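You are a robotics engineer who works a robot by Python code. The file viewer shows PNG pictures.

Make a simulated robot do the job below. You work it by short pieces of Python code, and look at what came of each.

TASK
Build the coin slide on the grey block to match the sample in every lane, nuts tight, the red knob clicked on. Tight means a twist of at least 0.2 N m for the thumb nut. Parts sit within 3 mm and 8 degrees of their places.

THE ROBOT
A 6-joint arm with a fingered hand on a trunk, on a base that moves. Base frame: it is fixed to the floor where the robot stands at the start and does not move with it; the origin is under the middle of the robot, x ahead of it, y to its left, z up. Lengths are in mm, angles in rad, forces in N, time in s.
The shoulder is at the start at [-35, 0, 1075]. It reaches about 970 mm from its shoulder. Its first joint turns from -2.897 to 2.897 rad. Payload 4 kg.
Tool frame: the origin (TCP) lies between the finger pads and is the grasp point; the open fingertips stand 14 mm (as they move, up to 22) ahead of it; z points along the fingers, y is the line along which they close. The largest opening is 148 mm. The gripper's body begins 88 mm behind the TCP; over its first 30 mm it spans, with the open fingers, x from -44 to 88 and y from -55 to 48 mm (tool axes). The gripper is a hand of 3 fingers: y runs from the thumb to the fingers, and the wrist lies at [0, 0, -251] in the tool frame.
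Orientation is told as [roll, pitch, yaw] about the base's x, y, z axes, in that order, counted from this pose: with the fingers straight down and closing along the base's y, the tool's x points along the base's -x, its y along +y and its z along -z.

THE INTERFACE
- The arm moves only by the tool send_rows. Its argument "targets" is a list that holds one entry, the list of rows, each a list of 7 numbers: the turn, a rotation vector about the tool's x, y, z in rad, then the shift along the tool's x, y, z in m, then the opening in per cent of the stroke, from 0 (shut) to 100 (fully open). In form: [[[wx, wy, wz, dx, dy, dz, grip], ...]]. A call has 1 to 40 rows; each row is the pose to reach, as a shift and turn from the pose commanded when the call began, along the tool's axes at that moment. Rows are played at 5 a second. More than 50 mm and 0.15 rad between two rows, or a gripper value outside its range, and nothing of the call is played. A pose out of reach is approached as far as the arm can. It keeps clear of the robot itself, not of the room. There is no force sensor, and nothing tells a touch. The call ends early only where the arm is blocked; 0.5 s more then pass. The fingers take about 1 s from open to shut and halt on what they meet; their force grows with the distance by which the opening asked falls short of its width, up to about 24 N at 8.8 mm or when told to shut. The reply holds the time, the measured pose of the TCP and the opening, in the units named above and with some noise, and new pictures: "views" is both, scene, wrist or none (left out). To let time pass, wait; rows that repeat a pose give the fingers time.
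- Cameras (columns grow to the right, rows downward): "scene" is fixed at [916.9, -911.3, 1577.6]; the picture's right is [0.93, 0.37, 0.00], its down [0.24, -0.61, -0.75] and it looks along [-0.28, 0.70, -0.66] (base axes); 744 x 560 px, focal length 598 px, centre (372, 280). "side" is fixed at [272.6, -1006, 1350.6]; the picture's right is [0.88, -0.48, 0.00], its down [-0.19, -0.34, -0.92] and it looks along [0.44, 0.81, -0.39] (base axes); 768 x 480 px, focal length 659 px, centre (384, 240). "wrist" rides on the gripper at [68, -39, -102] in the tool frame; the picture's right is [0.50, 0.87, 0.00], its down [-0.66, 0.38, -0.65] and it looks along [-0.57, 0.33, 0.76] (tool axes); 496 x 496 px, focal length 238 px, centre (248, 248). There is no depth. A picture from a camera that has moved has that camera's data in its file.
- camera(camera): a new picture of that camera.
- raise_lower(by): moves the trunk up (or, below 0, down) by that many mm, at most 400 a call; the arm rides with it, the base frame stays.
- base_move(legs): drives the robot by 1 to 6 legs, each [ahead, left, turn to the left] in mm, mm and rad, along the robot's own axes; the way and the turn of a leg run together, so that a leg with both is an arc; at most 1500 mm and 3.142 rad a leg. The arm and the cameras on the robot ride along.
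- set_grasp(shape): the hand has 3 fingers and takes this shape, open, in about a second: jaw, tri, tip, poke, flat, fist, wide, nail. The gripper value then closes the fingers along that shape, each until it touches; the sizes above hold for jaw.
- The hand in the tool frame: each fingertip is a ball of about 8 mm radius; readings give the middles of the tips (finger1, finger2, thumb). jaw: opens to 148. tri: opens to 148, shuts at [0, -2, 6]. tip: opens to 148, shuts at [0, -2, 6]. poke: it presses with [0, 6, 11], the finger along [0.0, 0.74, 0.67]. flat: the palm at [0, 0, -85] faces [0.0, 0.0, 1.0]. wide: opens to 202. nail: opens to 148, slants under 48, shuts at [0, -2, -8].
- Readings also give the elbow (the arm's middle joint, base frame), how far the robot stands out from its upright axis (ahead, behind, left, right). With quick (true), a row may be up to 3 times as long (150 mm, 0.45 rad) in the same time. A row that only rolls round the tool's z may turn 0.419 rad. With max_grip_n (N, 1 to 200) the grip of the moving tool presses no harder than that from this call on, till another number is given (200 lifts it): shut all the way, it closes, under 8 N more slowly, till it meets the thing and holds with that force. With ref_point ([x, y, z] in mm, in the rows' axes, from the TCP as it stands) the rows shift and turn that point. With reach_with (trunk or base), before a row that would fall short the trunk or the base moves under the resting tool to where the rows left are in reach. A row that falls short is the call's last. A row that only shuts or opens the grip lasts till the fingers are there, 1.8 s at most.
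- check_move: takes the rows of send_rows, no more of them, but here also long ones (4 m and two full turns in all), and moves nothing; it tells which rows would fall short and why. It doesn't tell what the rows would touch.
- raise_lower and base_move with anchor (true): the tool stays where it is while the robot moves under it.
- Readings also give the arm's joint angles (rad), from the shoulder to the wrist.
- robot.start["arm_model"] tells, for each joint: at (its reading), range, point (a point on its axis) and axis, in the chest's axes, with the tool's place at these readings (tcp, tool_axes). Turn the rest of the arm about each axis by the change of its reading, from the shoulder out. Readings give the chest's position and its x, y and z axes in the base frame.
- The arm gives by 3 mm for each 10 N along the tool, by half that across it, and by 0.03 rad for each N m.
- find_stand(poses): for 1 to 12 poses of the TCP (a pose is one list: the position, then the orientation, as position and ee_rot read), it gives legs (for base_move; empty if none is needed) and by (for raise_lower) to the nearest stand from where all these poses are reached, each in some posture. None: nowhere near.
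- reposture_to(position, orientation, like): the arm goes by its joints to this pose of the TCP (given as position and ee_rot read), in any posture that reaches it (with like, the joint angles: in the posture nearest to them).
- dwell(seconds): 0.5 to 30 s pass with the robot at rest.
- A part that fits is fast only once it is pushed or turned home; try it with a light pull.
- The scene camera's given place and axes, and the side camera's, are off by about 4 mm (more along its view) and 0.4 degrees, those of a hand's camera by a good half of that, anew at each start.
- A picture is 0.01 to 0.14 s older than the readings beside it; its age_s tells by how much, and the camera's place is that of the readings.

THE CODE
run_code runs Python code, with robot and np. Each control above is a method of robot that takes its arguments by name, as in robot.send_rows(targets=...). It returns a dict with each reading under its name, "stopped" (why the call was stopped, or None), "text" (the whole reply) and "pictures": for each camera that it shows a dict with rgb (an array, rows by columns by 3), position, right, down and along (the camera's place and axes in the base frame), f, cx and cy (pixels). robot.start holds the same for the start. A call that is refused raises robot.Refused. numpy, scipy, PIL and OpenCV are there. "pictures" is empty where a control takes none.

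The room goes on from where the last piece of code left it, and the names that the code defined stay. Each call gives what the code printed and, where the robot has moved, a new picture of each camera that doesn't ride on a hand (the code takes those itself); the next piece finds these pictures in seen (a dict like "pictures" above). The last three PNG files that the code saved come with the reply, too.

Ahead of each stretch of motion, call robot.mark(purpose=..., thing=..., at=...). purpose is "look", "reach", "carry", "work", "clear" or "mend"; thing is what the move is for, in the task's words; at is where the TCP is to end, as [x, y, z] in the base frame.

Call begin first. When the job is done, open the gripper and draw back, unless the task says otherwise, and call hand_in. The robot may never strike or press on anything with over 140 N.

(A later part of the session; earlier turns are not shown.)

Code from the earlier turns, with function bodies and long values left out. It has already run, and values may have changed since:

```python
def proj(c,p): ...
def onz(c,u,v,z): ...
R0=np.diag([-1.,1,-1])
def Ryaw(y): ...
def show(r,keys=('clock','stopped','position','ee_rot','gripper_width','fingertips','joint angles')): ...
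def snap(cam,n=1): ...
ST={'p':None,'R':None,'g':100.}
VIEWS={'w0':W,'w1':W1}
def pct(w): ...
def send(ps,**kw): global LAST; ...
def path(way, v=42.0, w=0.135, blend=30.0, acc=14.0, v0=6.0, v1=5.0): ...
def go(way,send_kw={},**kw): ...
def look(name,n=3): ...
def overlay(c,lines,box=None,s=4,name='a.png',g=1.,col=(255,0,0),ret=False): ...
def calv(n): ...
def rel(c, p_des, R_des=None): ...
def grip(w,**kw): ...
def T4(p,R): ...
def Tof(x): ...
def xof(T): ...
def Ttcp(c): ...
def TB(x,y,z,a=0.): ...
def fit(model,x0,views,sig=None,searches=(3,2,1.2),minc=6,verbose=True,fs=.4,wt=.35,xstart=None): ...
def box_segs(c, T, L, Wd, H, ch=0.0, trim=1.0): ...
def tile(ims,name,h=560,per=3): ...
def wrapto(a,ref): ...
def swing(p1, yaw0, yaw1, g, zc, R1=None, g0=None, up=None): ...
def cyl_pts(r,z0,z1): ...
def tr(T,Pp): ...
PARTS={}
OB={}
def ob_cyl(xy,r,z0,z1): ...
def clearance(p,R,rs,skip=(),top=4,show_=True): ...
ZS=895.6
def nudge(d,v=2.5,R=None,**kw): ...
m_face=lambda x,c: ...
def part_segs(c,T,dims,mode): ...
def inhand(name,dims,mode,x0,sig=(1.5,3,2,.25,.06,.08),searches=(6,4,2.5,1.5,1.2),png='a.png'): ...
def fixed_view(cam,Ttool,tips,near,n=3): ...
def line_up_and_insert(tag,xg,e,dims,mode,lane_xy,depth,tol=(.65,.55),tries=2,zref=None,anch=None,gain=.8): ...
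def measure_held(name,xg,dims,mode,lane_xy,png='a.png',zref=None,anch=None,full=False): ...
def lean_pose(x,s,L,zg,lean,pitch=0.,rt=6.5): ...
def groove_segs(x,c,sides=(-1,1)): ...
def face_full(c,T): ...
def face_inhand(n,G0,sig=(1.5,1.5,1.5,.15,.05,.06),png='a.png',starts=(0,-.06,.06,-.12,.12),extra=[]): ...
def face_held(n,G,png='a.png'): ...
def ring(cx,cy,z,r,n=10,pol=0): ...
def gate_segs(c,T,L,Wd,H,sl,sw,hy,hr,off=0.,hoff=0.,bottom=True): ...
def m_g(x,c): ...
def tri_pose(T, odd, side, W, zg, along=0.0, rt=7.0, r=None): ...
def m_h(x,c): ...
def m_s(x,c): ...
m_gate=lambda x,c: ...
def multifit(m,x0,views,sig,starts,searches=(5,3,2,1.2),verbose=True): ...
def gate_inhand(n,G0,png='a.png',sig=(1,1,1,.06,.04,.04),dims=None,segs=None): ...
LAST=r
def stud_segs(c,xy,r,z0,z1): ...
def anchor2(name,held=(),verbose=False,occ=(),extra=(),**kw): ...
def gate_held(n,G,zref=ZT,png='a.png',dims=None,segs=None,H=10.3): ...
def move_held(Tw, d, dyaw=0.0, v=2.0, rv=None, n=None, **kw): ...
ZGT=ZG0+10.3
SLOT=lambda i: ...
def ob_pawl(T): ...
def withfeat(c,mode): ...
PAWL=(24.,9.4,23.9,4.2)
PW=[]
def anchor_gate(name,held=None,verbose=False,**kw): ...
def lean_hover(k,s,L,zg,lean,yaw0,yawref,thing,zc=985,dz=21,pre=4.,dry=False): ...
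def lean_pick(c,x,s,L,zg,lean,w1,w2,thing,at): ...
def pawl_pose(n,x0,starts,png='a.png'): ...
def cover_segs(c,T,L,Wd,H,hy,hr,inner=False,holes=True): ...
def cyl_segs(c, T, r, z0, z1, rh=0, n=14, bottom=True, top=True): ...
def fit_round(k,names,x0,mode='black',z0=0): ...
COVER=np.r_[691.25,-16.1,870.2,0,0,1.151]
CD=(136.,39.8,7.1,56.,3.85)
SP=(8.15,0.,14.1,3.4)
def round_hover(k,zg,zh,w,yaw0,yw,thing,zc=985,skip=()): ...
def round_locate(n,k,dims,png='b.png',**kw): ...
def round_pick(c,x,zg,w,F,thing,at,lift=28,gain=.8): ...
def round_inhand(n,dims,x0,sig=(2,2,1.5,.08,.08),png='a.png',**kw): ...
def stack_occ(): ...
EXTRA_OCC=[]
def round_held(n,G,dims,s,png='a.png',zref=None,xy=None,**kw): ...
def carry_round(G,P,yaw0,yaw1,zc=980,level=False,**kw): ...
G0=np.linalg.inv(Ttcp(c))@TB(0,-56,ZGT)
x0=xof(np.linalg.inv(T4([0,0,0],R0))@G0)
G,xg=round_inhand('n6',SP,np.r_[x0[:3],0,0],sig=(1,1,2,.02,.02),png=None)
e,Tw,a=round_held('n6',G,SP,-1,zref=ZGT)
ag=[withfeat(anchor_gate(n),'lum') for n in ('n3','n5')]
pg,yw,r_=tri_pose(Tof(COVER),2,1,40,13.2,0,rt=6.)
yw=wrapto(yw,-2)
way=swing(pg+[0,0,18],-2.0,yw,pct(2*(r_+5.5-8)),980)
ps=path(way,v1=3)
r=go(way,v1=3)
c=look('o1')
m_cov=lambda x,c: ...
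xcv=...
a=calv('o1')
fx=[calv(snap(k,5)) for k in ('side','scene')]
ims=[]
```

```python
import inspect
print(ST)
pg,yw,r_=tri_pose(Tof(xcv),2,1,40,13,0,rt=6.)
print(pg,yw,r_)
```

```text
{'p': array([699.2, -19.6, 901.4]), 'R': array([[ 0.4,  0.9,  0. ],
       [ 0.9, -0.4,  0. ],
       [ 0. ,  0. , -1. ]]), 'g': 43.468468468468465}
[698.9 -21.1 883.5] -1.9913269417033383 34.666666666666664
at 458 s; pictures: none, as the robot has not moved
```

```python
c=look('o1b');c=calv('o1b')
m=lambda x,c:cover_segs(c,Tof([x[0],x[1],870.3,0,0,x[2]]),*CD)
x=multifit(m,np.array([xcv[0],xcv[1],xcv[5]]),[c],(3,3,.05),[np.array([xcv[0],xcv[1],xcv[5]])],searches=(4,2.5,1.5,1.2))
print(x,xcv)
overlay(c,[[P,Q] for P,Q,p in m(x,c) if p is not None],box=(0,0,496,496),s=2.4,g=.9,name='a.png')
print(LAST['fingertips'])
print(LAST['text'])
```

```text
o1b tcp [698.4, -20.07, 900.4] [-0.0003, -0.003, -1.9903] cmd [699.16, -19.63, 901.4] [0.0, 0.0, -1.9906]
fit [690.975, -17.55, 1.15] sd [0.064, 0.068, 0.002] 294 260 0.15
[691.  -17.6   1.2] [690.9 -17.5 870.5   0.    0.    1.2]
a.png box 0 0 496 496 scale 2.4
[[35.2, 19.7, 6.3], [-33.9, 20.1, 6.2], [0.5, -39.4, 7.0]]
clock: 457.8
position: [699.6, -19.4, 901.2]
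ee_rot: [0.0, -0.001, -1.99]
gripper_width: 63.6
shape: jaw
fingertips: [[35.2, 19.7, 6.3], [-33.9, 20.1, 6.2], [0.5, -39.4, 7.0]]
joint angles: [-0.033, 0.286, 0.0, 1.997, -0.01, 0.691, 0.168]
elbow: [456.9, 42.0, 1392.6]
joints allow a turn about the tool's z of: [2.793, -3.142]
trunk travel left (down, up): [-227.0, 90.0]
robot x, y, heading: [299.0, 87.3, -0.292]
stands out: [466.0, 302.0, 366.0, 260.0]
chest position: [238.1, 103.5, 1079.5]
chest axes: [[0.944, -0.2842, -0.1677], [0.2883, 0.9575, 0.0], [0.1606, -0.0483, 0.9858]]
at 458 s; pictures: a.png
```

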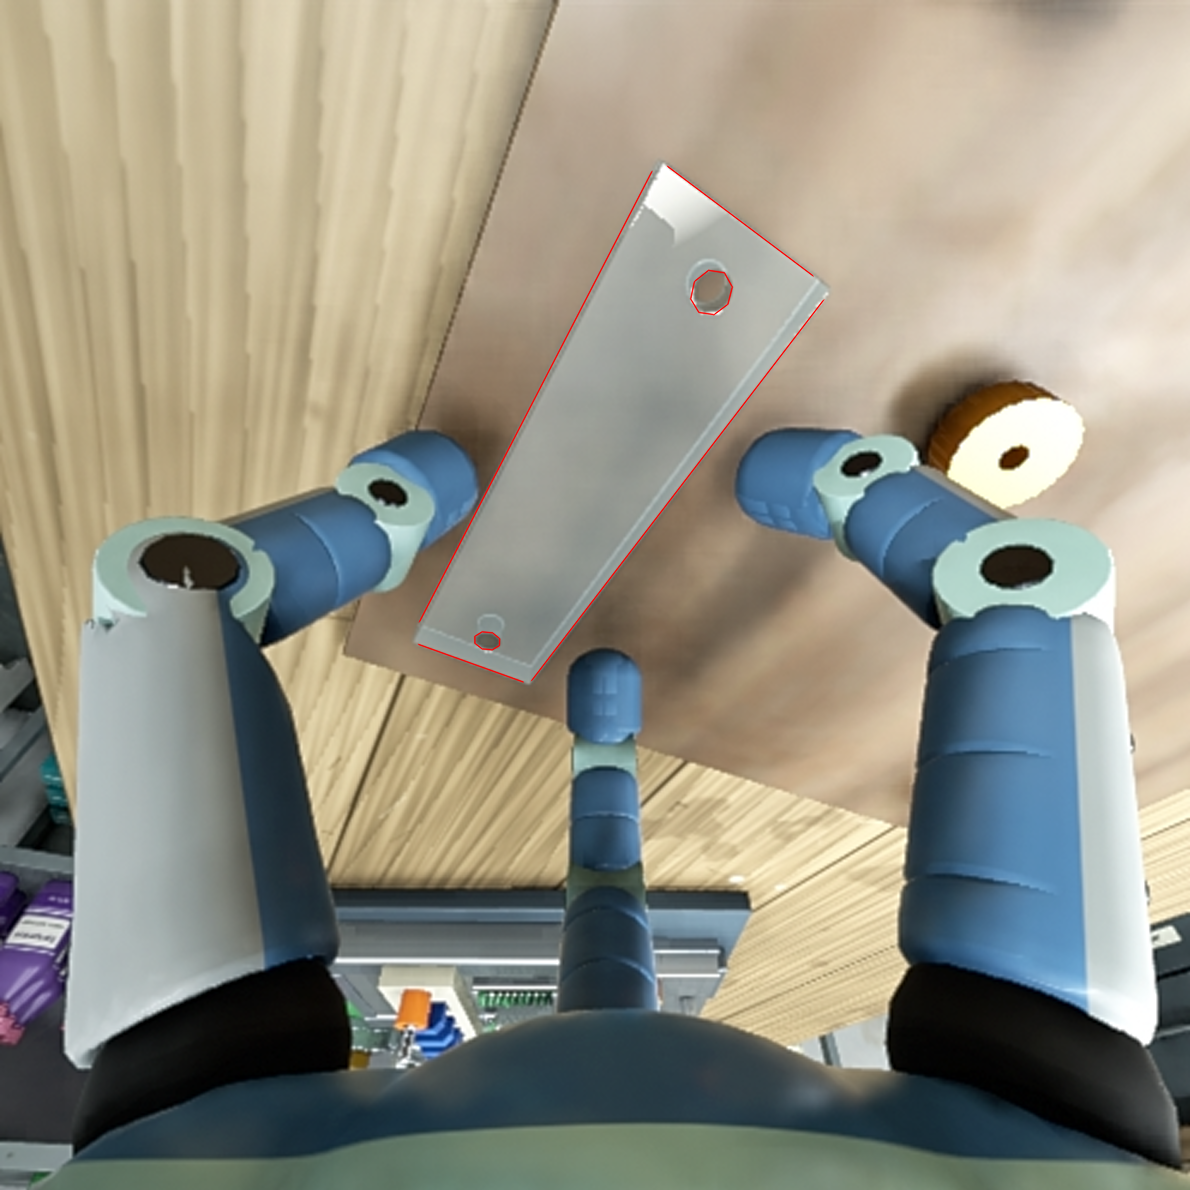

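```python
pg,yw,r_=tri_pose(Tof(xcv),2,1,40,13,0,rt=6.)
pd,Rd=rel(VIEWS['o1b'],pg,Ryaw(yw));print(pd)
r=go([(pd,Rd,ST['g'])],v=25,send_kw=dict(views='none'));show(r)
c=look('o2');c=calv('o2')
m=lambda x,c:cover_segs(c,Tof([x[0],x[1],x[2],0,0,x[3]]),*CD)
x0=np.array([xcv[0],xcv[1],870.3,xcv[5]])
x=multifit(m,x0,[c],(3,3,3,.05),[x0],searches=(4,2.5,1.5,1.2))
Tc=Tof([x[0],x[1],x[2],0,0,x[3]]);Gc=np.linalg.inv(Ttcp(VIEWS['o2']))@Tc
print(x,'tips in cover frame',tr(np.linalg.inv(Gc),VIEWS['o2']['tips']).round(1))
overlay(c,[[P,Q] for P,Q,p in m(x,c) if p is not None],box=(0,0,496,400),s=2.4,g=.9,name='a.png')
```

```text
[699.6 -20.6 884.5]
{'clock': 458.7, 'stopped': None, 'position': [699.0, -22.1, 884.6], 'ee_rot': [0.0, -0.001, -1.99], 'gripper_width': 63.6, 'fingertips': [[35.2, 19.7, 6.3], [-33.9, 20.1, 6.2], [0.5, -39.4, 7.0]], 'joint angles': [-0.031, 0.319, 0.0, 2.004, -0.01, 0.651, 0.166]}
o2 tcp [699.04, -20.05, 885.8] [0.0009, -0.0024, -1.9903] cmd [699.62, -20.62, 884.46] [0.0003, 0.003, -1.9916]
fit [691.221, -16.27, 872.271, 1.15] sd [0.065, 0.066, 0.165, 0.001] 314 272 0.14
[691.2 -16.3 872.3   1.2] tips in cover frame [[ 35.  -28.3   7.2]
 [-34.1 -28.8   7.4]
 [  0.2  30.7   6.5]]
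a.png box 0 0 496 400 scale 2.4
at 459 s; pictures: scene, side, a.png
```

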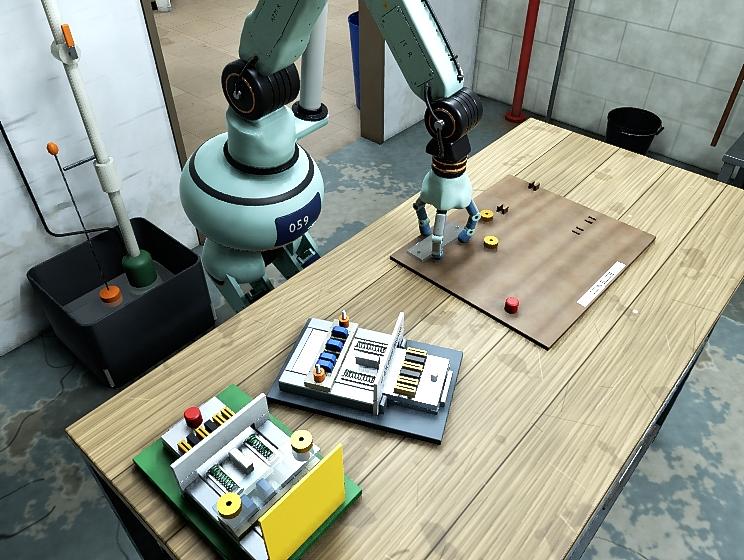

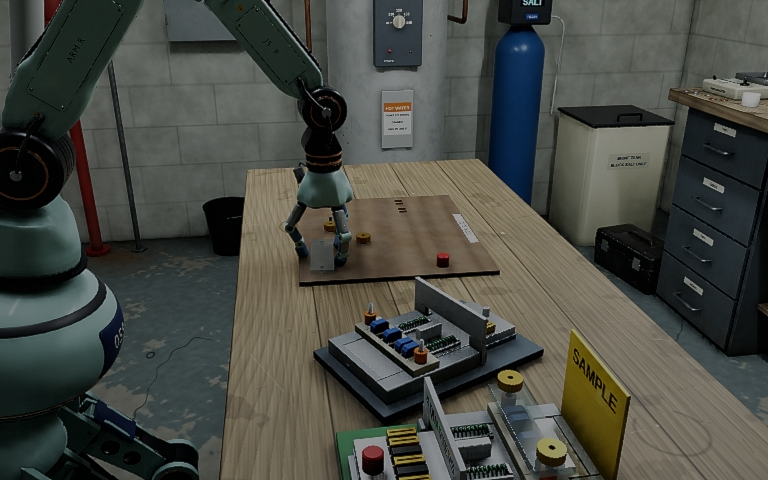

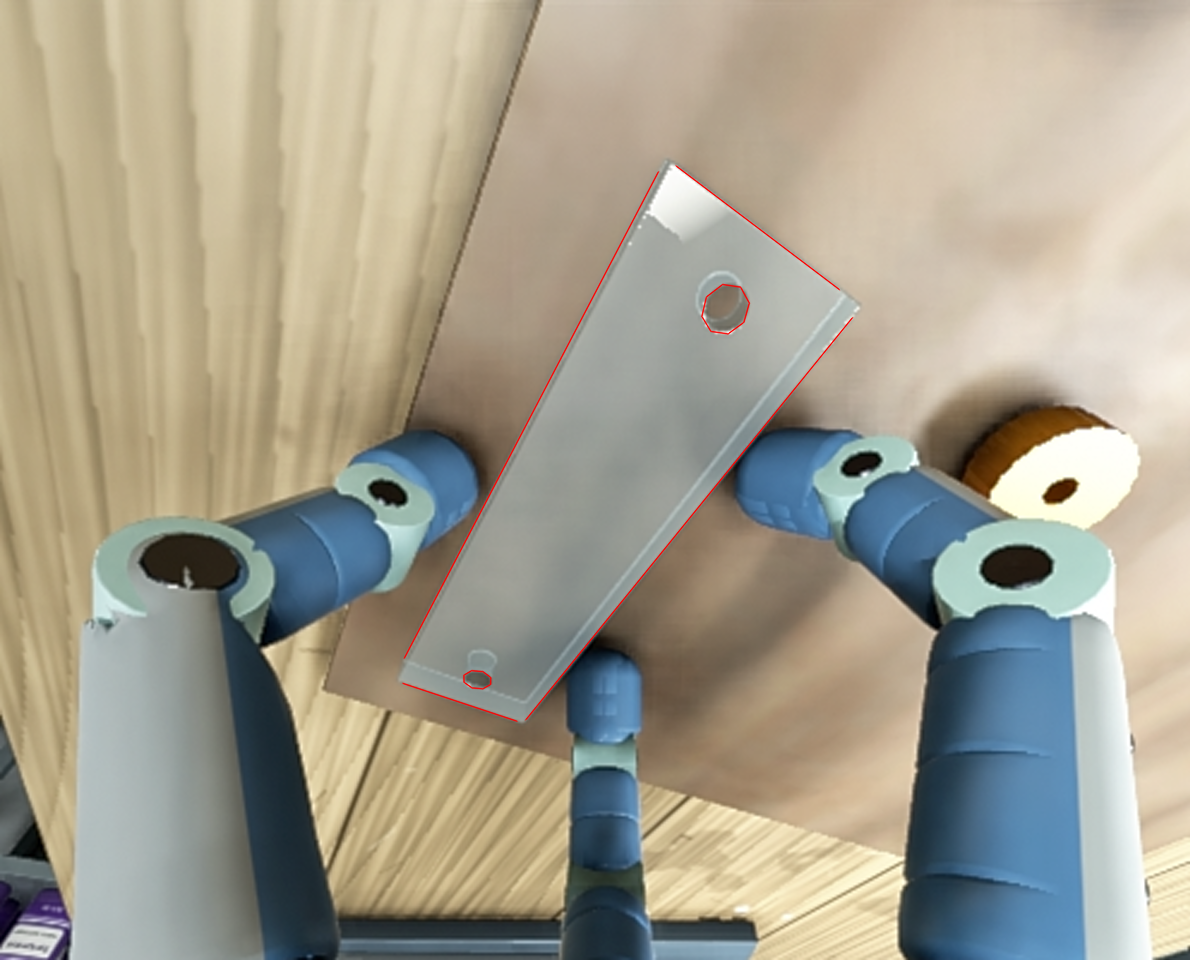

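```python
r=send([(ST['p']+[0,0,-1.0],ST['R'],pct(57))],views='none',max_grip_n=9);show(r)
r=grip(43,views='none');show(r)
c=look('o3');G3=gate_inhand('o3',Gc,png=None,dims=CD,segs=cover_segs)
robot.mark(purpose='carry',thing='clear cover',at=TB(0,0,935)[:3,3].round(1).tolist())
r=send([(ST['p']+[0,0,4*(i+1)],ST['R'],ST['g']) for i in range(3)],views='none');show(r)
c=look('o4');G4=gate_inhand('o4',G3,dims=CD,segs=cover_segs)
```

```text
{'clock': 459.6, 'stopped': None, 'position': [699.3, -21.1, 885.1], 'ee_rot': [0.0, -0.001, -1.99], 'gripper_width': 55.6, 'fingertips': [[28.2, 16.7, 4.8], [-27.1, 17.0, 5.6], [0.1, -34.5, 4.9]], 'joint angles': [-0.031, 0.321, 0.0, 2.004, -0.012, 0.649, 0.166]}
{'clock': 460.3, 'stopped': None, 'position': [698.4, -21.4, 885.2], 'ee_rot': [0.001, -0.001, -1.99], 'gripper_width': 48.3, 'fingertips': [[21.0, 14.4, 4.5], [-20.4, 15.5, 4.5], [0.2, -33.9, 6.1]], 'joint angles': [-0.031, 0.318, 0.0, 2.004, -0.01, 0.651, 0.166]}
o3 tcp [699.26, -20.41, 885.47] [0.0011, -0.0019, -1.9893] cmd [699.62, -20.62, 883.46] [0.0003, 0.003, -1.9916]
fit [-0.186, -0.301, -2.314, -0.004, 0.025, -0.011] sd [0.075, 0.111, 0.24, 0.017, 0.004, 0.002] 280 198 0.25
world [691.643, -16.925, 869.634, -0.004, 0.024, 1.14] tips [[20.9, -22.6, 11.7], [-20.5, -24.2, 10.8], [-0.5, 25.5, 9.8]]
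{'clock': 461.4, 'stopped': None, 'position': [698.8, -19.7, 895.9], 'ee_rot': [0.0, -0.001, -1.99], 'gripper_width': 42.0, 'fingertips': [[19.5, 12.4, 4.2], [-19.7, 12.8, 2.9], [-0.3, -28.1, 5.0]], 'joint angles': [-0.033, 0.297, 0.0, 1.997, -0.01, 0.679, 0.168]}
o4 tcp [698.15, -20.0, 894.88] [-0.0011, -0.0018, -1.9882] cmd [699.62, -20.62, 895.46] [0.0003, 0.003, -1.9916]
fit [-0.246, 0.239, 0.036, 0.009, 0.008, 0.042] sd [0.145, 0.265, 0.761, 0.019, 0.012, 0.005] 76 45 0.32
world [690.177, -16.626, 879.097, 0.008, 0.032, 1.183] tips [[18.6, -21.5, 12.3], [-20.6, -20.8, 12.4], [0.1, 19.5, 10.7]]
a.png box 60 40 440 400 scale 2.4
at 461 s; pictures: scene, side, a.png
```

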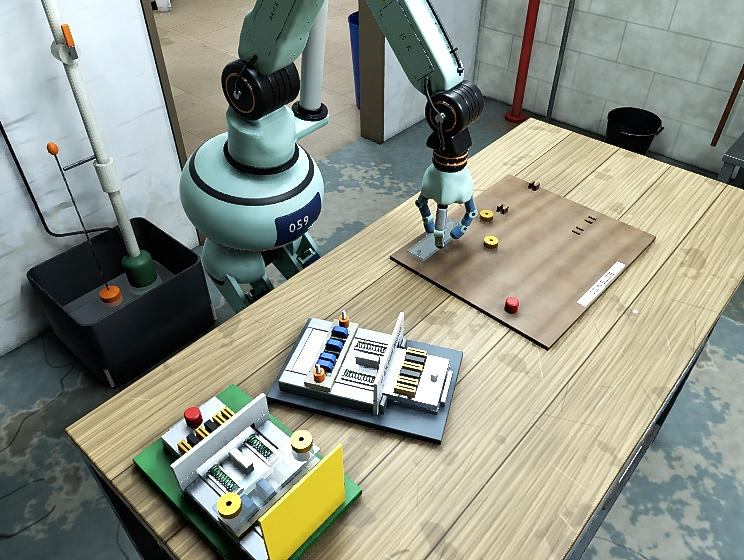

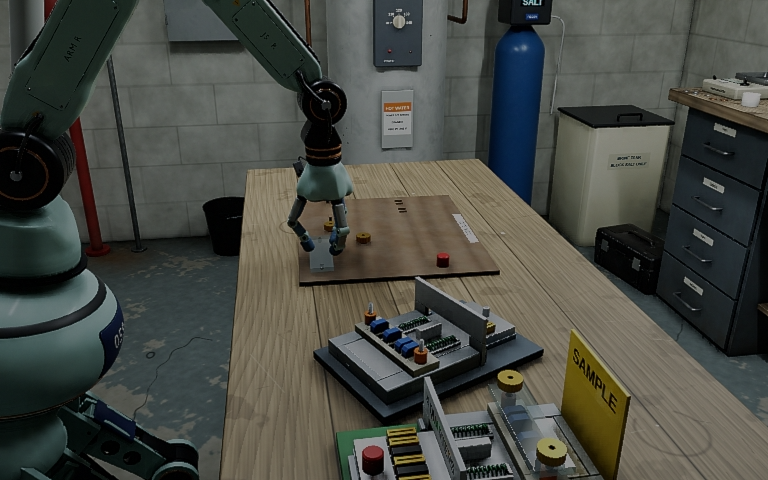

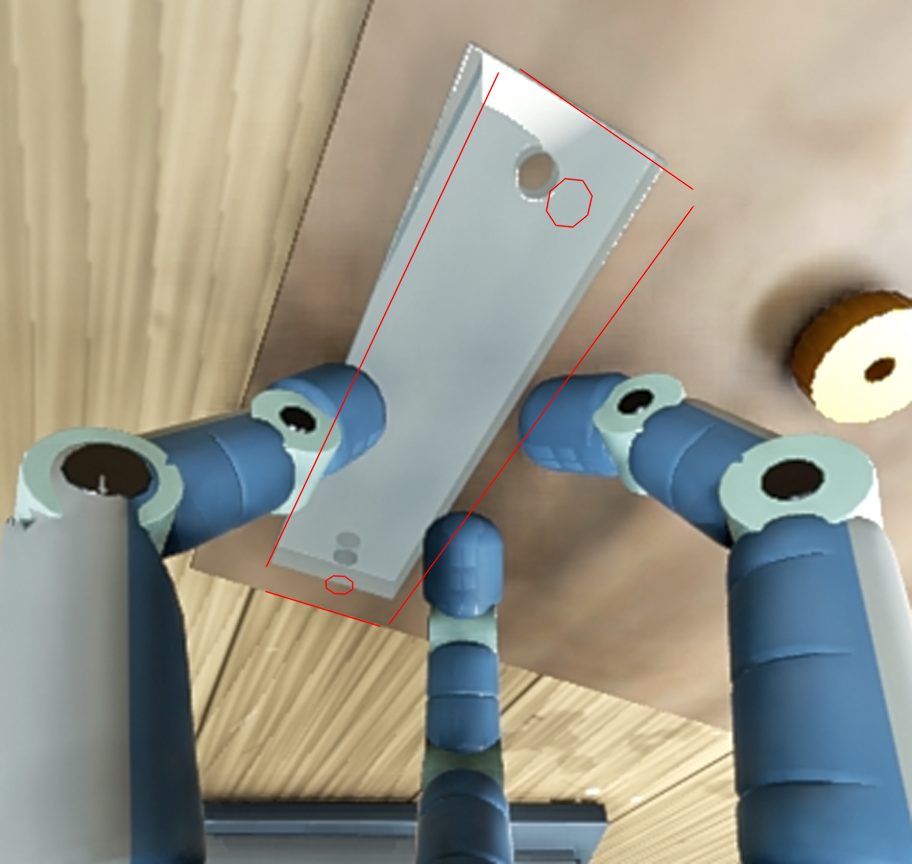

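```python
c=look('o5');c=calv('o5')
m=lambda x,c:cover_segs(c,Tof([x[0],x[1],x[2],0,0,x[3]]),*CD)
x0=np.array([xcv[0],xcv[1],870.3,xcv[5]])
x=multifit(m,x0,[c],(6,6,2,.1),[x0+[dx,dy,0,da] for dx in(-4,0) for dy in (0,3) for da in (0,.03)],searches=(4,2.5,1.5,1.2))
print(x,LAST['fingertips'],LAST['gripper_width'])
ims=[overlay(c,[[P,Q] for P,Q,p in m(x,c) if p is not None],box=(60,20,440,400),s=2.4,g=.9,ret=True)]
for k in ('side','scene'):
    k=calv(snap(k,5));u,v=proj(k,ST['p']);ims.append(overlay(k,[],box=(u-45,v-55,u+45,v+35),s=9,ret=True,g=.8))
tile(ims,'a.png',h=650,per=3)
print([ (k,v) for k,v in PARTS.items() if k in ('knob','nutA','nutB')])
```

```text
o5 tcp [698.15, -20.0, 894.88] [-0.0011, -0.0018, -1.9882] cmd [699.62, -20.62, 895.46] [0.0003, 0.003, -1.9916]
fit [691.023, -17.03, 869.932, 1.176] sd [0.206, 0.177, 0.307, 0.004] 85 50 0.43
[691.  -17.  869.9   1.2] [[19.5, 12.4, 4.2], [-19.7, 12.8, 2.9], [-0.3, -28.1, 5.0]] 42.0
[('nutA', array([786.3,  10.8, 870. ,   0. ,   0. ,   0. ,  13.3,   5. ,  15.7])), ('nutB', array([757.3,  93.8, 870. ,   0. ,   0. ,   0. ,  13.4,   5. ,  16. ])), ('knob', array([ 861.1, -145.7,  870. ,    0. ,    0. ,    0. ,   10.1,    0. ,   19.3]))]
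at 461 s; pictures: a.png
```

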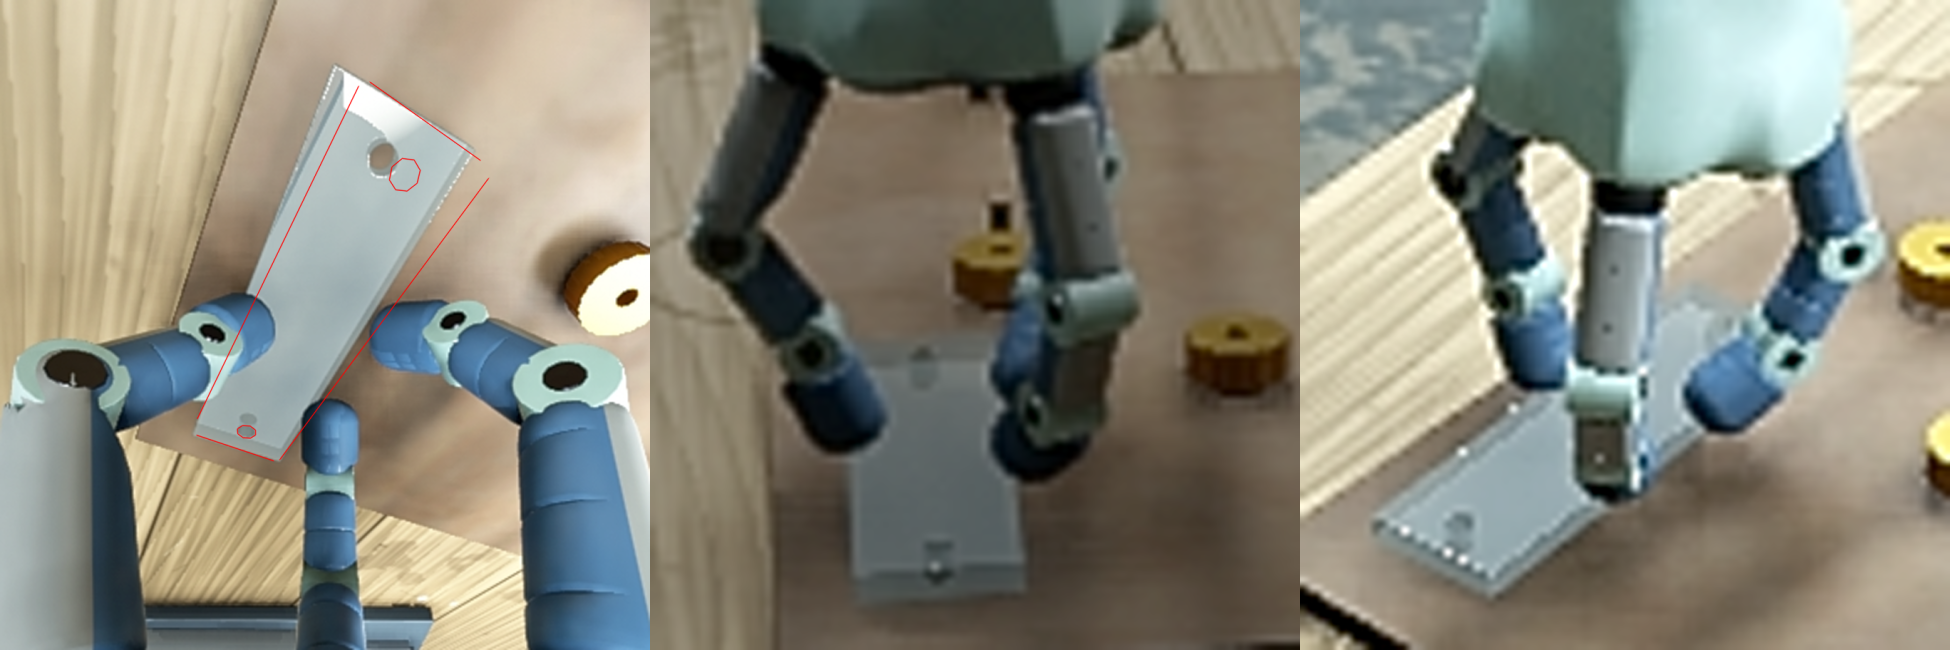

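```python
c=calv('o5')
hA=onz(c,60+382/650*380,20+160/650*380,877.4);hB=onz(c,60+246/650*380,20+432/650*380,877.4);print(hA,hB,np.linalg.norm(hA-hB),np.arctan2(*(hA-hB)[[1,0]]))
x0=np.r_[((hA+hB)/2)[:2],870.3,np.arctan2(*(hA-hB)[[1,0]])]
x=multifit(m,x0,[c],(6,6,2,.1),[x0],searches=(4,2.5,1.5,1.2))
print(x)
overlay(c,[[P,Q] for P,Q,p in m(x,c) if p is not None],box=(60,20,440,400),s=2.4,g=.9,name='a.png')
xcv2=np.array([x[0],x[1],870.3,0,0,x[3]])
print(robot.start['text'][:3000])
```

```text
[705.8  37.6 877.4] [669.3 -68.4 877.4] 112.12818896051195 1.2389350868448115
fit [687.884, -15.705, 869.742, 1.235] sd [0.078, 0.069, 0.207, 0.002] 270 244 0.1
[687.9 -15.7 869.7   1.2]
a.png box 60 20 440 400 scale 2.4
clock: 0.0
position: [249.4, -323.1, 1103.3]
ee_rot: [0.0, 0.0, -0.001]
gripper_width: 147.9
shape: jaw
fingertips: [[71.4, 40.3, 6.0], [-71.6, 41.1, 6.4], [0.0, -82.1, 6.4]]
joint angles: [0.948, 0.042, 0.0, 1.778, 0.145, 1.225, -2.56]
elbow: [61.4, -44.6, 1435.3]
trunk travel left (down, up): [-227.0, 90.0]
robot x, y, heading: [-2.9, 2.6, 0.002]
stands out: [332.0, 302.0, 366.0, 414.0]
chest position: [-63.9, 0.6, 1080.0]
chest axes: [[0.9858, 0.0, -0.1677], [0.0, 1.0, 0.0], [0.1677, 0.0, 0.9858]]
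at 461 s; pictures: a.png
```

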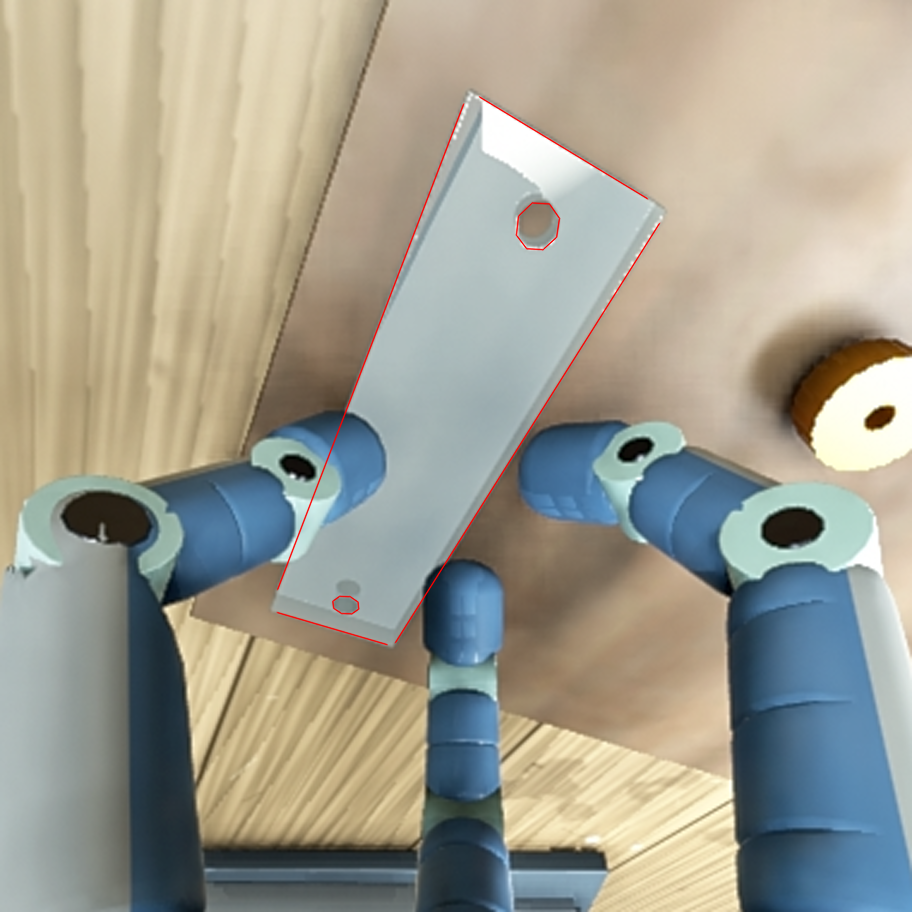

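```python
pg,yw,r_=tri_pose(Tof(xcv2),2,1,40,13,0,rt=6.)
robot.mark(purpose='mend',thing='clear cover',at=pg.round(1).tolist())
pd,Rd=rel(VIEWS['o5'],np.r_[pg[:2],912],Ryaw(yw));print(pd,yw)
r=go([(pd,Rd,ST['g'])],v=40,send_kw=dict(views='none'));show(r)
r=robot.set_grasp(shape='nail');LAST=r;ST['g']=100.;print(r['text'])
r=grip(66,views='none');show(r)
c=look('o6');c=calv('o6')
ims=[overlay(c,[],box=(20,20,476,476),s=2,g=.9,ret=True)]
for k in ('side','scene'):
    k=calv(snap(k,5));u,v=proj(k,ST['p']);ims.append(overlay(k,[],box=(u-45,v-55,u+45,v+35),s=9,ret=True,g=.8))
tile(ims,'a.png',h=650,per=3)
```

```text
[697.5 -19.2 912.6] -1.9065904835026162
{'clock': 462.8, 'stopped': None, 'position': [696.8, -18.0, 912.8], 'ee_rot': [0.002, 0.004, -1.908], 'gripper_width': 43.1, 'fingertips': [[25.2, 15.5, 5.2], [-24.9, 15.2, 5.4], [-0.2, -30.7, 6.2]], 'joint angles': [-0.031, 0.26, 0.0, 1.997, -0.002, 0.716, 0.08]}
clock: 463.7
position: [697.2, -19.2, 913.9]
ee_rot: [0.0, 0.004, -1.91]
gripper_width: 140.5
shape: nail
fingertips: [[68.5, 40.4, 7.2], [-68.6, 39.5, 6.6], [-0.3, -79.5, 7.3]]
joint angles: [-0.031, 0.262, 0.0, 1.995, -0.002, 0.716, 0.079]
elbow: [447.8, 47.0, 1396.9]
trunk travel left (down, up): [-227.0, 90.0]
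robot x, y, heading: [299.0, 87.3, -0.292]
stands out: [467.0, 302.0, 366.0, 260.0]
chest position: [238.1, 103.5, 1079.5]
chest axes: [[0.944, -0.2842, -0.1677], [0.2883, 0.9575, 0.0], [0.1606, -0.0483, 0.9858]]
{'clock': 466.0, 'stopped': None, 'position': [697.2, -19.2, 913.9], 'ee_rot': [0.0, 0.004, -1.91], 'gripper_width': 65.8, 'fingertips': [[35.4, 20.1, 1.5], [-35.3, 20.7, 1.8], [1.0, -41.2, 1.9]], 'joint angles': [-0.031, 0.262, 0.0, 1.995, -0.002, 0.716, 0.079]}
o6 tcp [696.36, -17.98, 912.55] [0.001, 0.0028, -1.9116] cmd [697.53, -19.19, 912.58] [0.0014, 0.0048, -1.91]
at 466 s; pictures: scene, side, a.png
```

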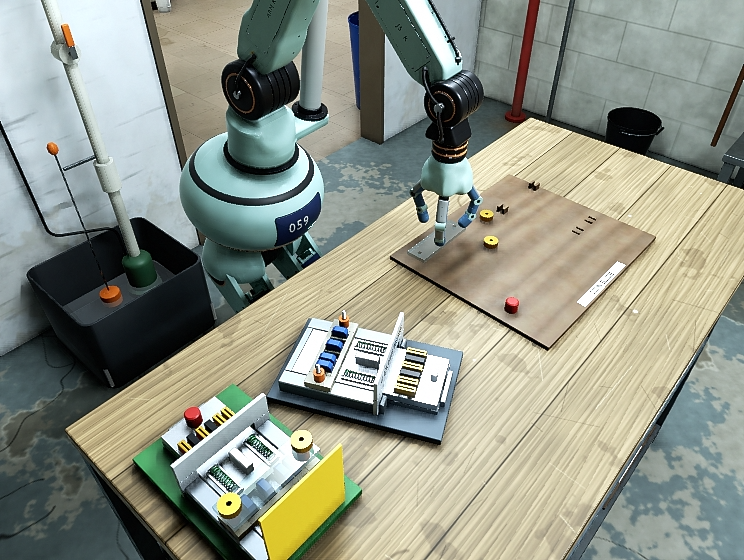

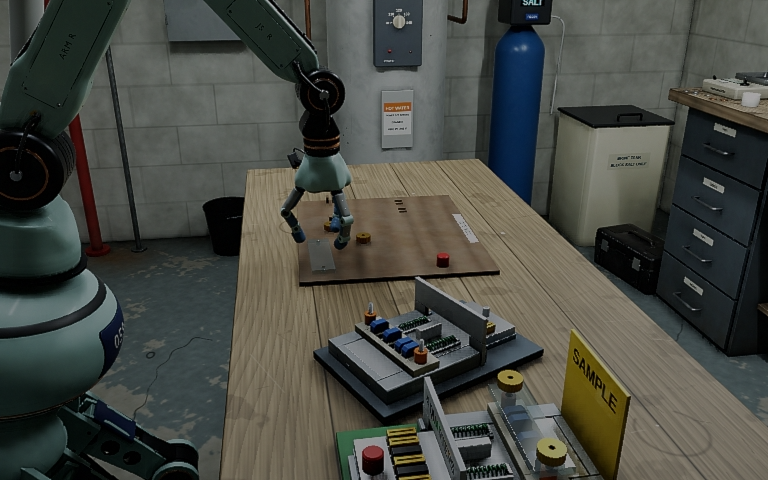

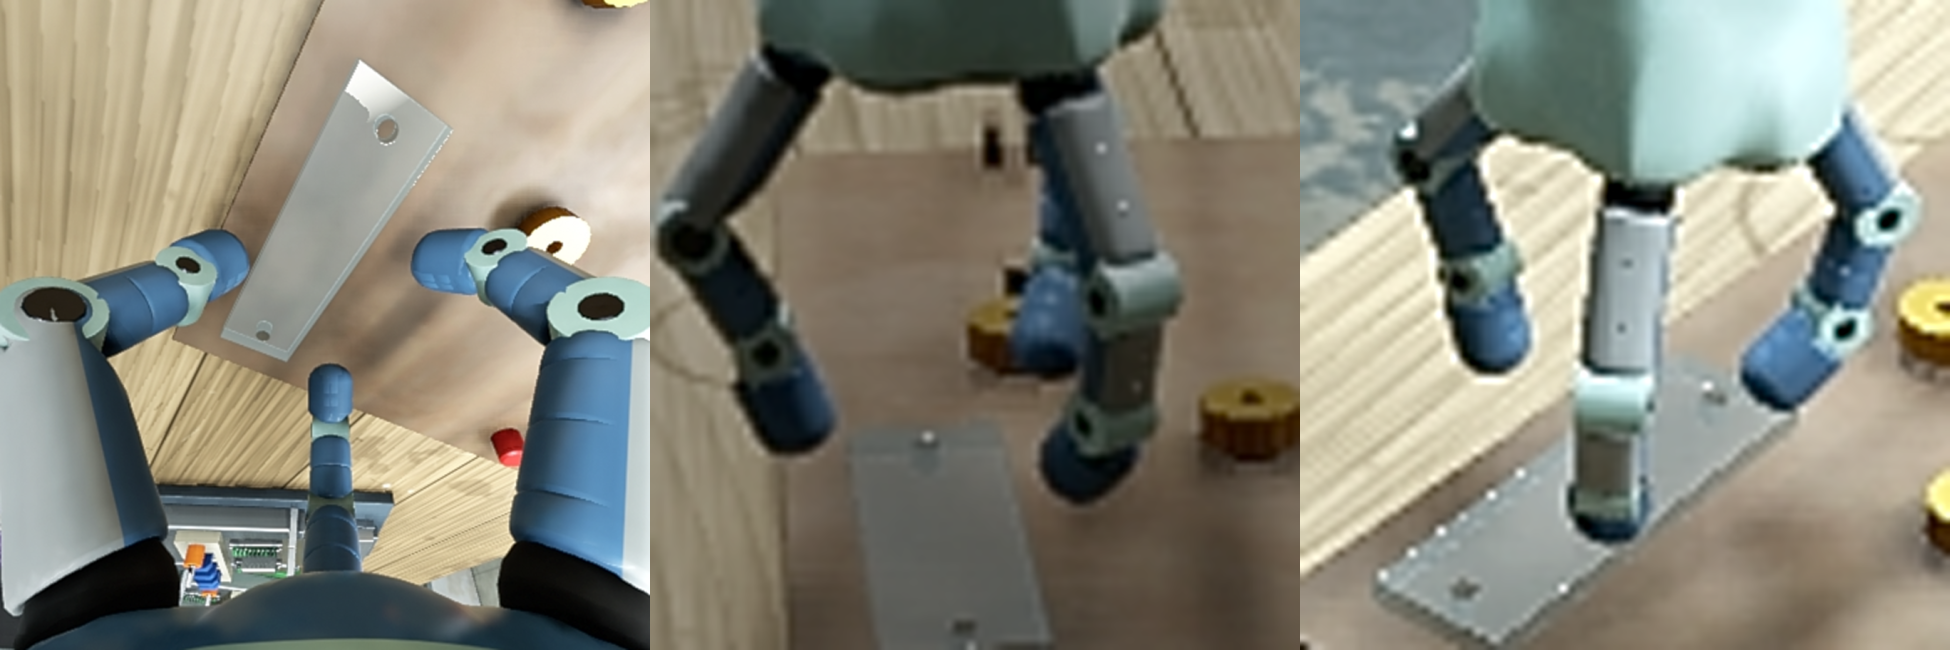

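```python
c=calv('o6')
x0=np.array([xcv2[0],xcv2[1],870.3,xcv2[5]]);m2=lambda x,c:cover_segs(c,Tof([x[0],x[1],870.3,0,0,x[2]]),*CD)
x=multifit(m2,x0[[0,1,3]],[c],(3,3,.05),[x0[[0,1,3]]],searches=(4,2.5,1.5,1.2))
Tc=Tof([x[0],x[1],870.3,0,0,x[2]])
pg,yw,r_=tri_pose(Tc,2,1,40,11.5,0,r=38.8,rt=9.1)
pd,Rd=rel(VIEWS['o6'],pg,Ryaw(yw));print(pg,pd,yw)
r=go([(pd,Rd,pct(61.5))],v=35,send_kw=dict(views='none'));show(r)
def cover_on_board(n,T0,png='a.png'):
    c=calv(n);m=lambda x,c:cover_segs(c,Tof([x[0],x[1],x[2],0,0,x[3]]),*CD)
    x0=xof(T0)[[0,1,2,5]]
    x=multifit(m,x0,[c],(4,4,3,.08),[x0,x0+[0,0,0,.03],x0-[0,0,0,.03]],searches=(4,2.5,1.5,1.2))
    Tc=Tof([x[0],x[1],x[2],0,0,x[3]]);Gc=np.linalg.inv(Ttcp(VIEWS[n]))@Tc
    print('tips in cover frame',tr(np.linalg.inv(Gc),VIEWS[n]['tips']).round(1).tolist())
    ims=[overlay(c,[[P,Q] for P,Q,p in m(x,c) if p is not None],box=(60,20,440,400),s=2,g=.9,ret=True)]
    for k in ('side','scene'):
        k=calv(snap(k,5));u,v=proj(k,ST['p']);ims.append(overlay(k,[],box=(u-40,v-45,u+40,v+35),s=9,ret=True,g=.8))
    if png: tile(ims,png,h=650,per=3)
    return Tc,Gc
look('o7');Tc7,Gc7=cover_on_board('o7',Tc)
```

```text
fit [688.15, -14.697, 1.23] sd [0.082, 0.078, 0.002] 267 199 0.34
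[697.3 -17.9 881.8] [698.5 -19.1 881.8] -1.9118305966609372
{'clock': 467.1, 'stopped': None, 'position': [698.8, -17.9, 881.8], 'ee_rot': [0.0, 0.004, -1.91], 'gripper_width': 62.1, 'fingertips': [[33.3, 19.2, -0.7], [-32.3, 20.4, -0.4], [0.2, -39.2, -0.4]], 'joint angles': [-0.031, 0.323, 0.0, 2.009, -0.002, 0.641, 0.08]}
o7 tcp [697.67, -18.13, 881.37] [-0.0003, 0.0048, -1.9108] cmd [698.46, -19.15, 881.83] [0.0004, 0.0021, -1.9103]
fit [688.376, -14.939, 870.688, 1.233] sd [0.063, 0.063, 0.152, 0.001] 331 297 0.14
tips in cover frame [[33.3, -29.1, 11.5], [-32.3, -30.2, 10.9], [0.3, 29.4, 11.1]]
at 467 s; pictures: scene, side, a.png
```

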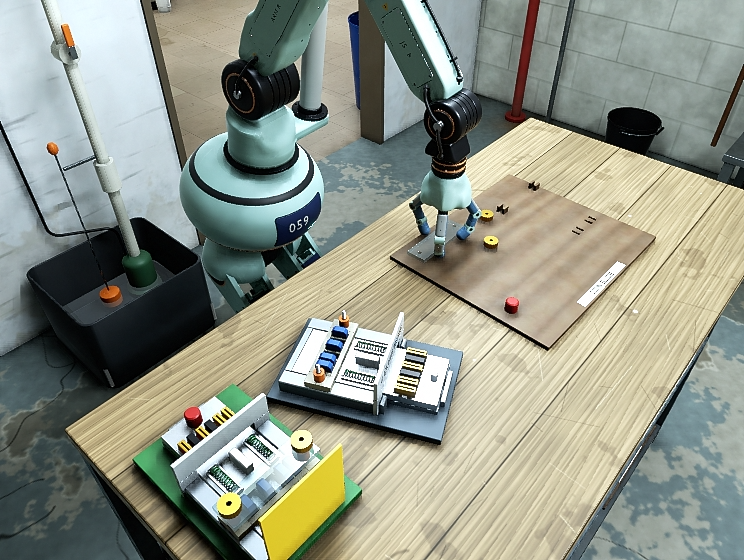

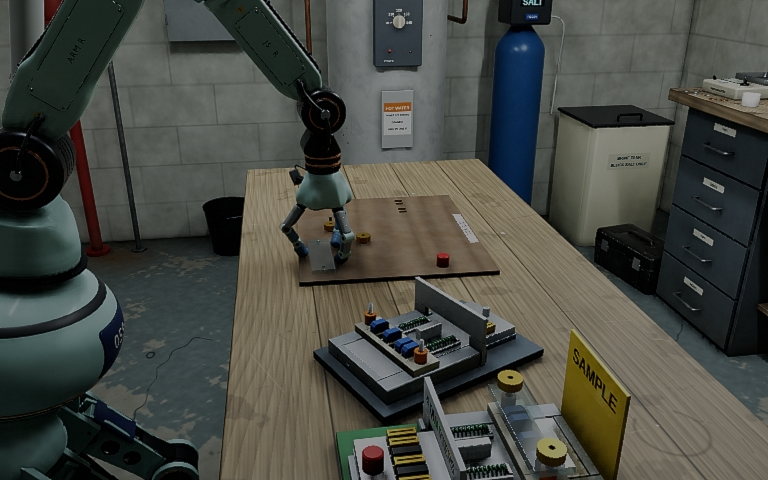

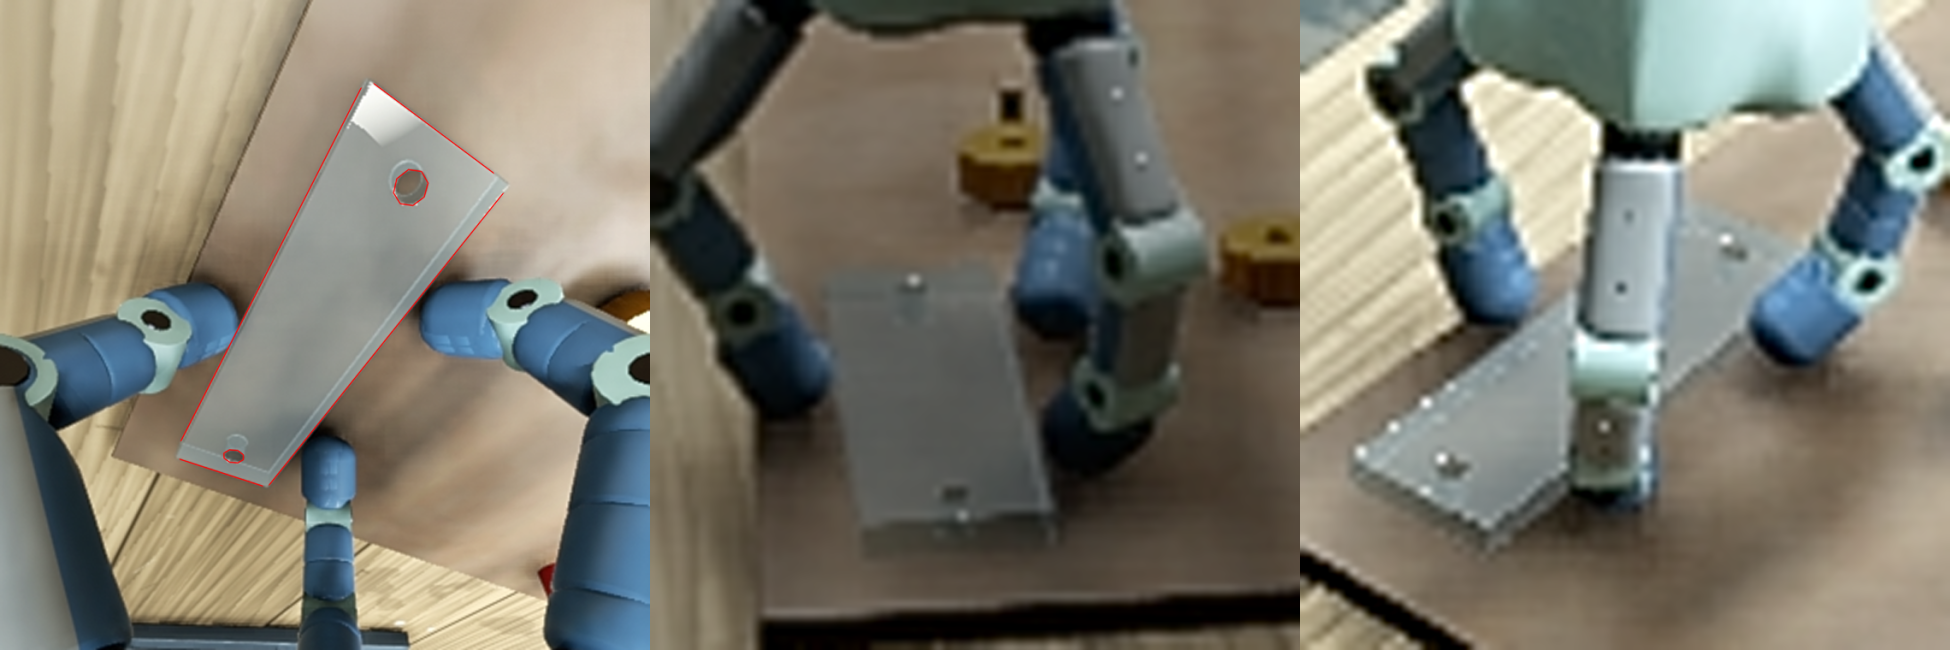

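```python
r=nudge([0,0,-6.0],v=2.5,views='none');show(r)
look('o8');Tc8,Gc8=cover_on_board('o8',Tc7)
```

```text
{'clock': 468.0, 'stopped': None, 'position': [698.6, -18.0, 878.2], 'ee_rot': [0.002, 0.003, -1.91], 'gripper_width': 61.8, 'fingertips': [[33.5, 19.4, -0.3], [-32.3, 20.4, -0.4], [0.2, -39.2, -0.4]], 'joint angles': [-0.031, 0.332, 0.0, 2.011, -0.003, 0.632, 0.082]}
o8 tcp [696.98, -19.98, 878.91] [0.0013, 0.0007, -1.911] cmd [698.46, -19.15, 875.83] [0.0004, 0.0021, -1.9103]
fit [687.568, -16.583, 872.156, 1.234] sd [0.06, 0.058, 0.138, 0.001] 341 312 0.12
tips in cover frame [[33.3, -29.5, 7.1], [-32.5, -30.3, 7.2], [0.2, 29.2, 7.1]]
at 468 s; pictures: scene, side, a.png
```

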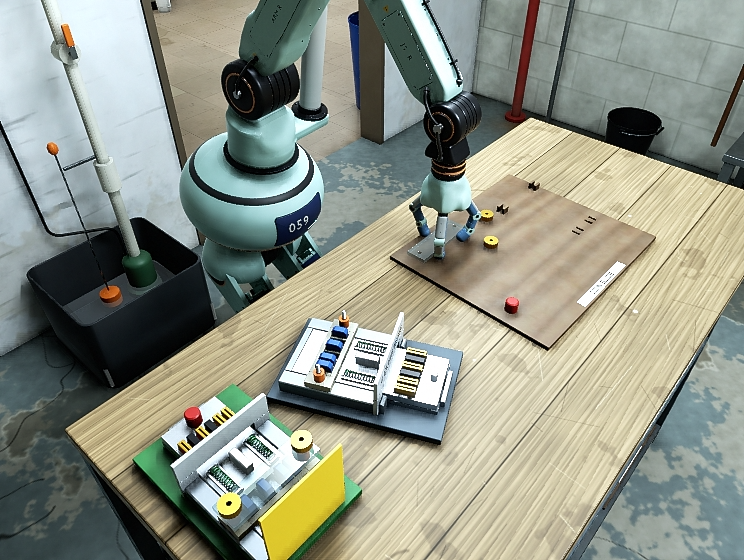

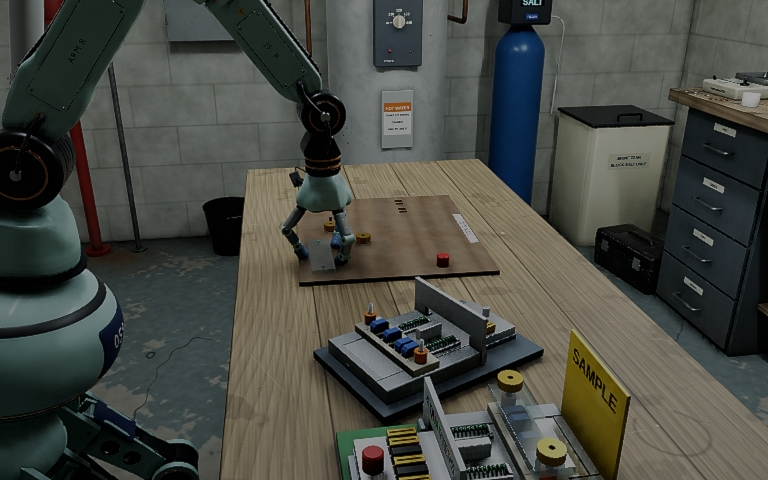

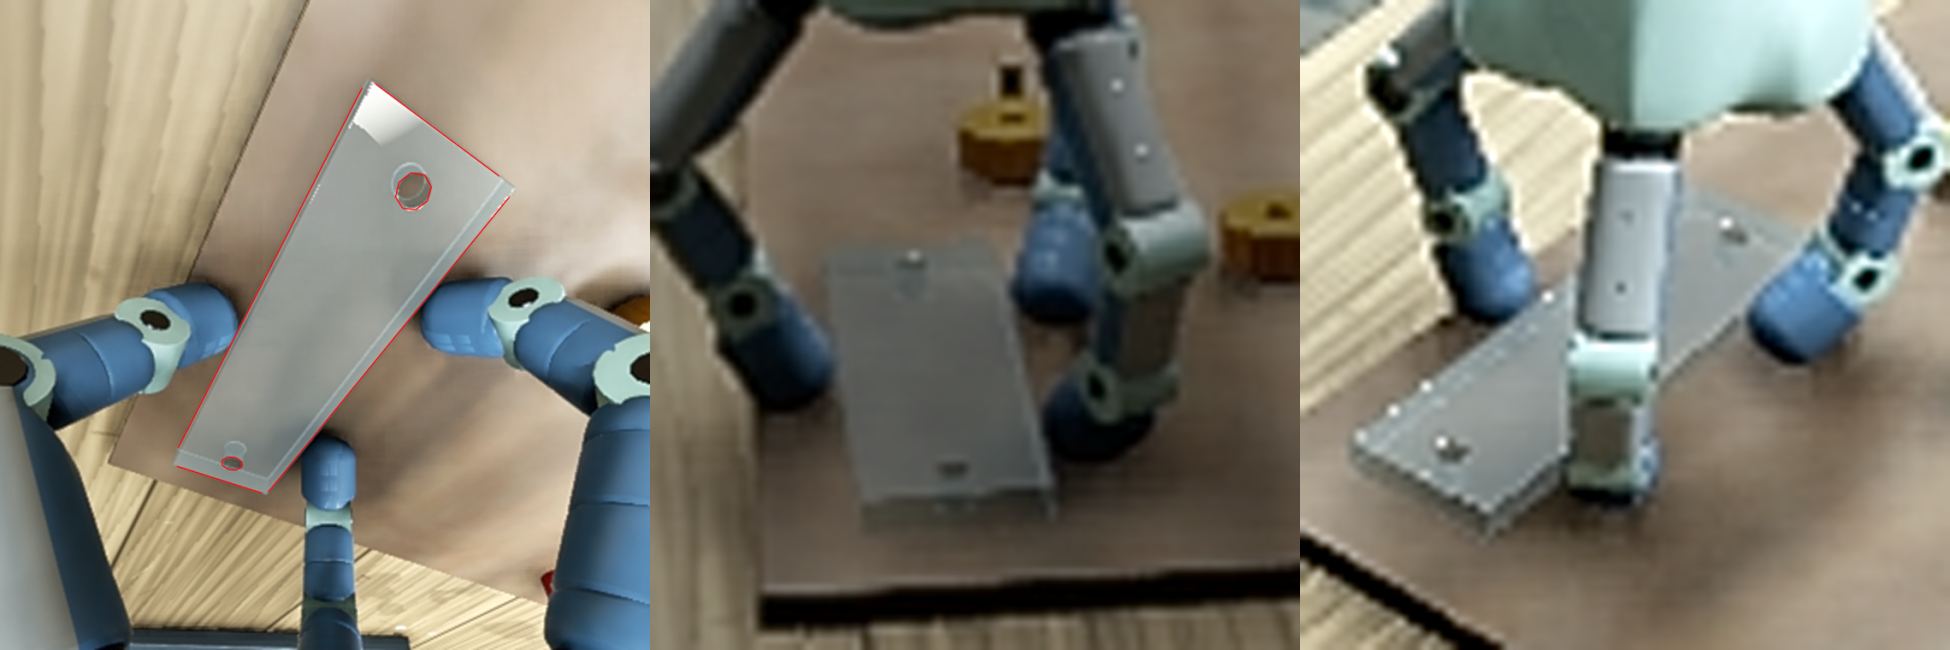

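```python
p0=ST['p'].copy()
r=send([(p0+[0,0,-1.5],ST['R'],pct(56)),(p0+[0,0,-3.2],ST['R'],pct(56)),(p0+[0,0,-3.2],ST['R'],pct(56))],views='none',max_grip_n=9);show(r)
look('o9');Tc9,Gc9=cover_on_board('o9',Tc8)
```

```text
{'clock': 469.1, 'stopped': None, 'position': [697.3, -17.9, 875.7], 'ee_rot': [-0.006, 0.004, -1.911], 'gripper_width': 54.7, 'fingertips': [[23.9, 16.0, -4.1], [-24.5, 15.2, -3.9], [-0.1, -36.4, -3.4]], 'joint angles': [-0.031, 0.34, 0.0, 2.009, 0.0, 0.63, 0.079]}
o9 tcp [696.6, -18.93, 873.88] [-0.0046, 0.0021, -1.9104] cmd [698.46, -19.15, 872.63] [0.0004, 0.0021, -1.9103]
fit [687.731, -15.778, 871.364, 1.22] sd [0.086, 0.073, 0.223, 0.002] 224 138 0.35
tips in cover frame [[24.1, -25.2, 6.6], [-24.3, -24.9, 6.3], [-0.4, 27.0, 6.1]]
at 469 s; pictures: scene, side, a.png
```

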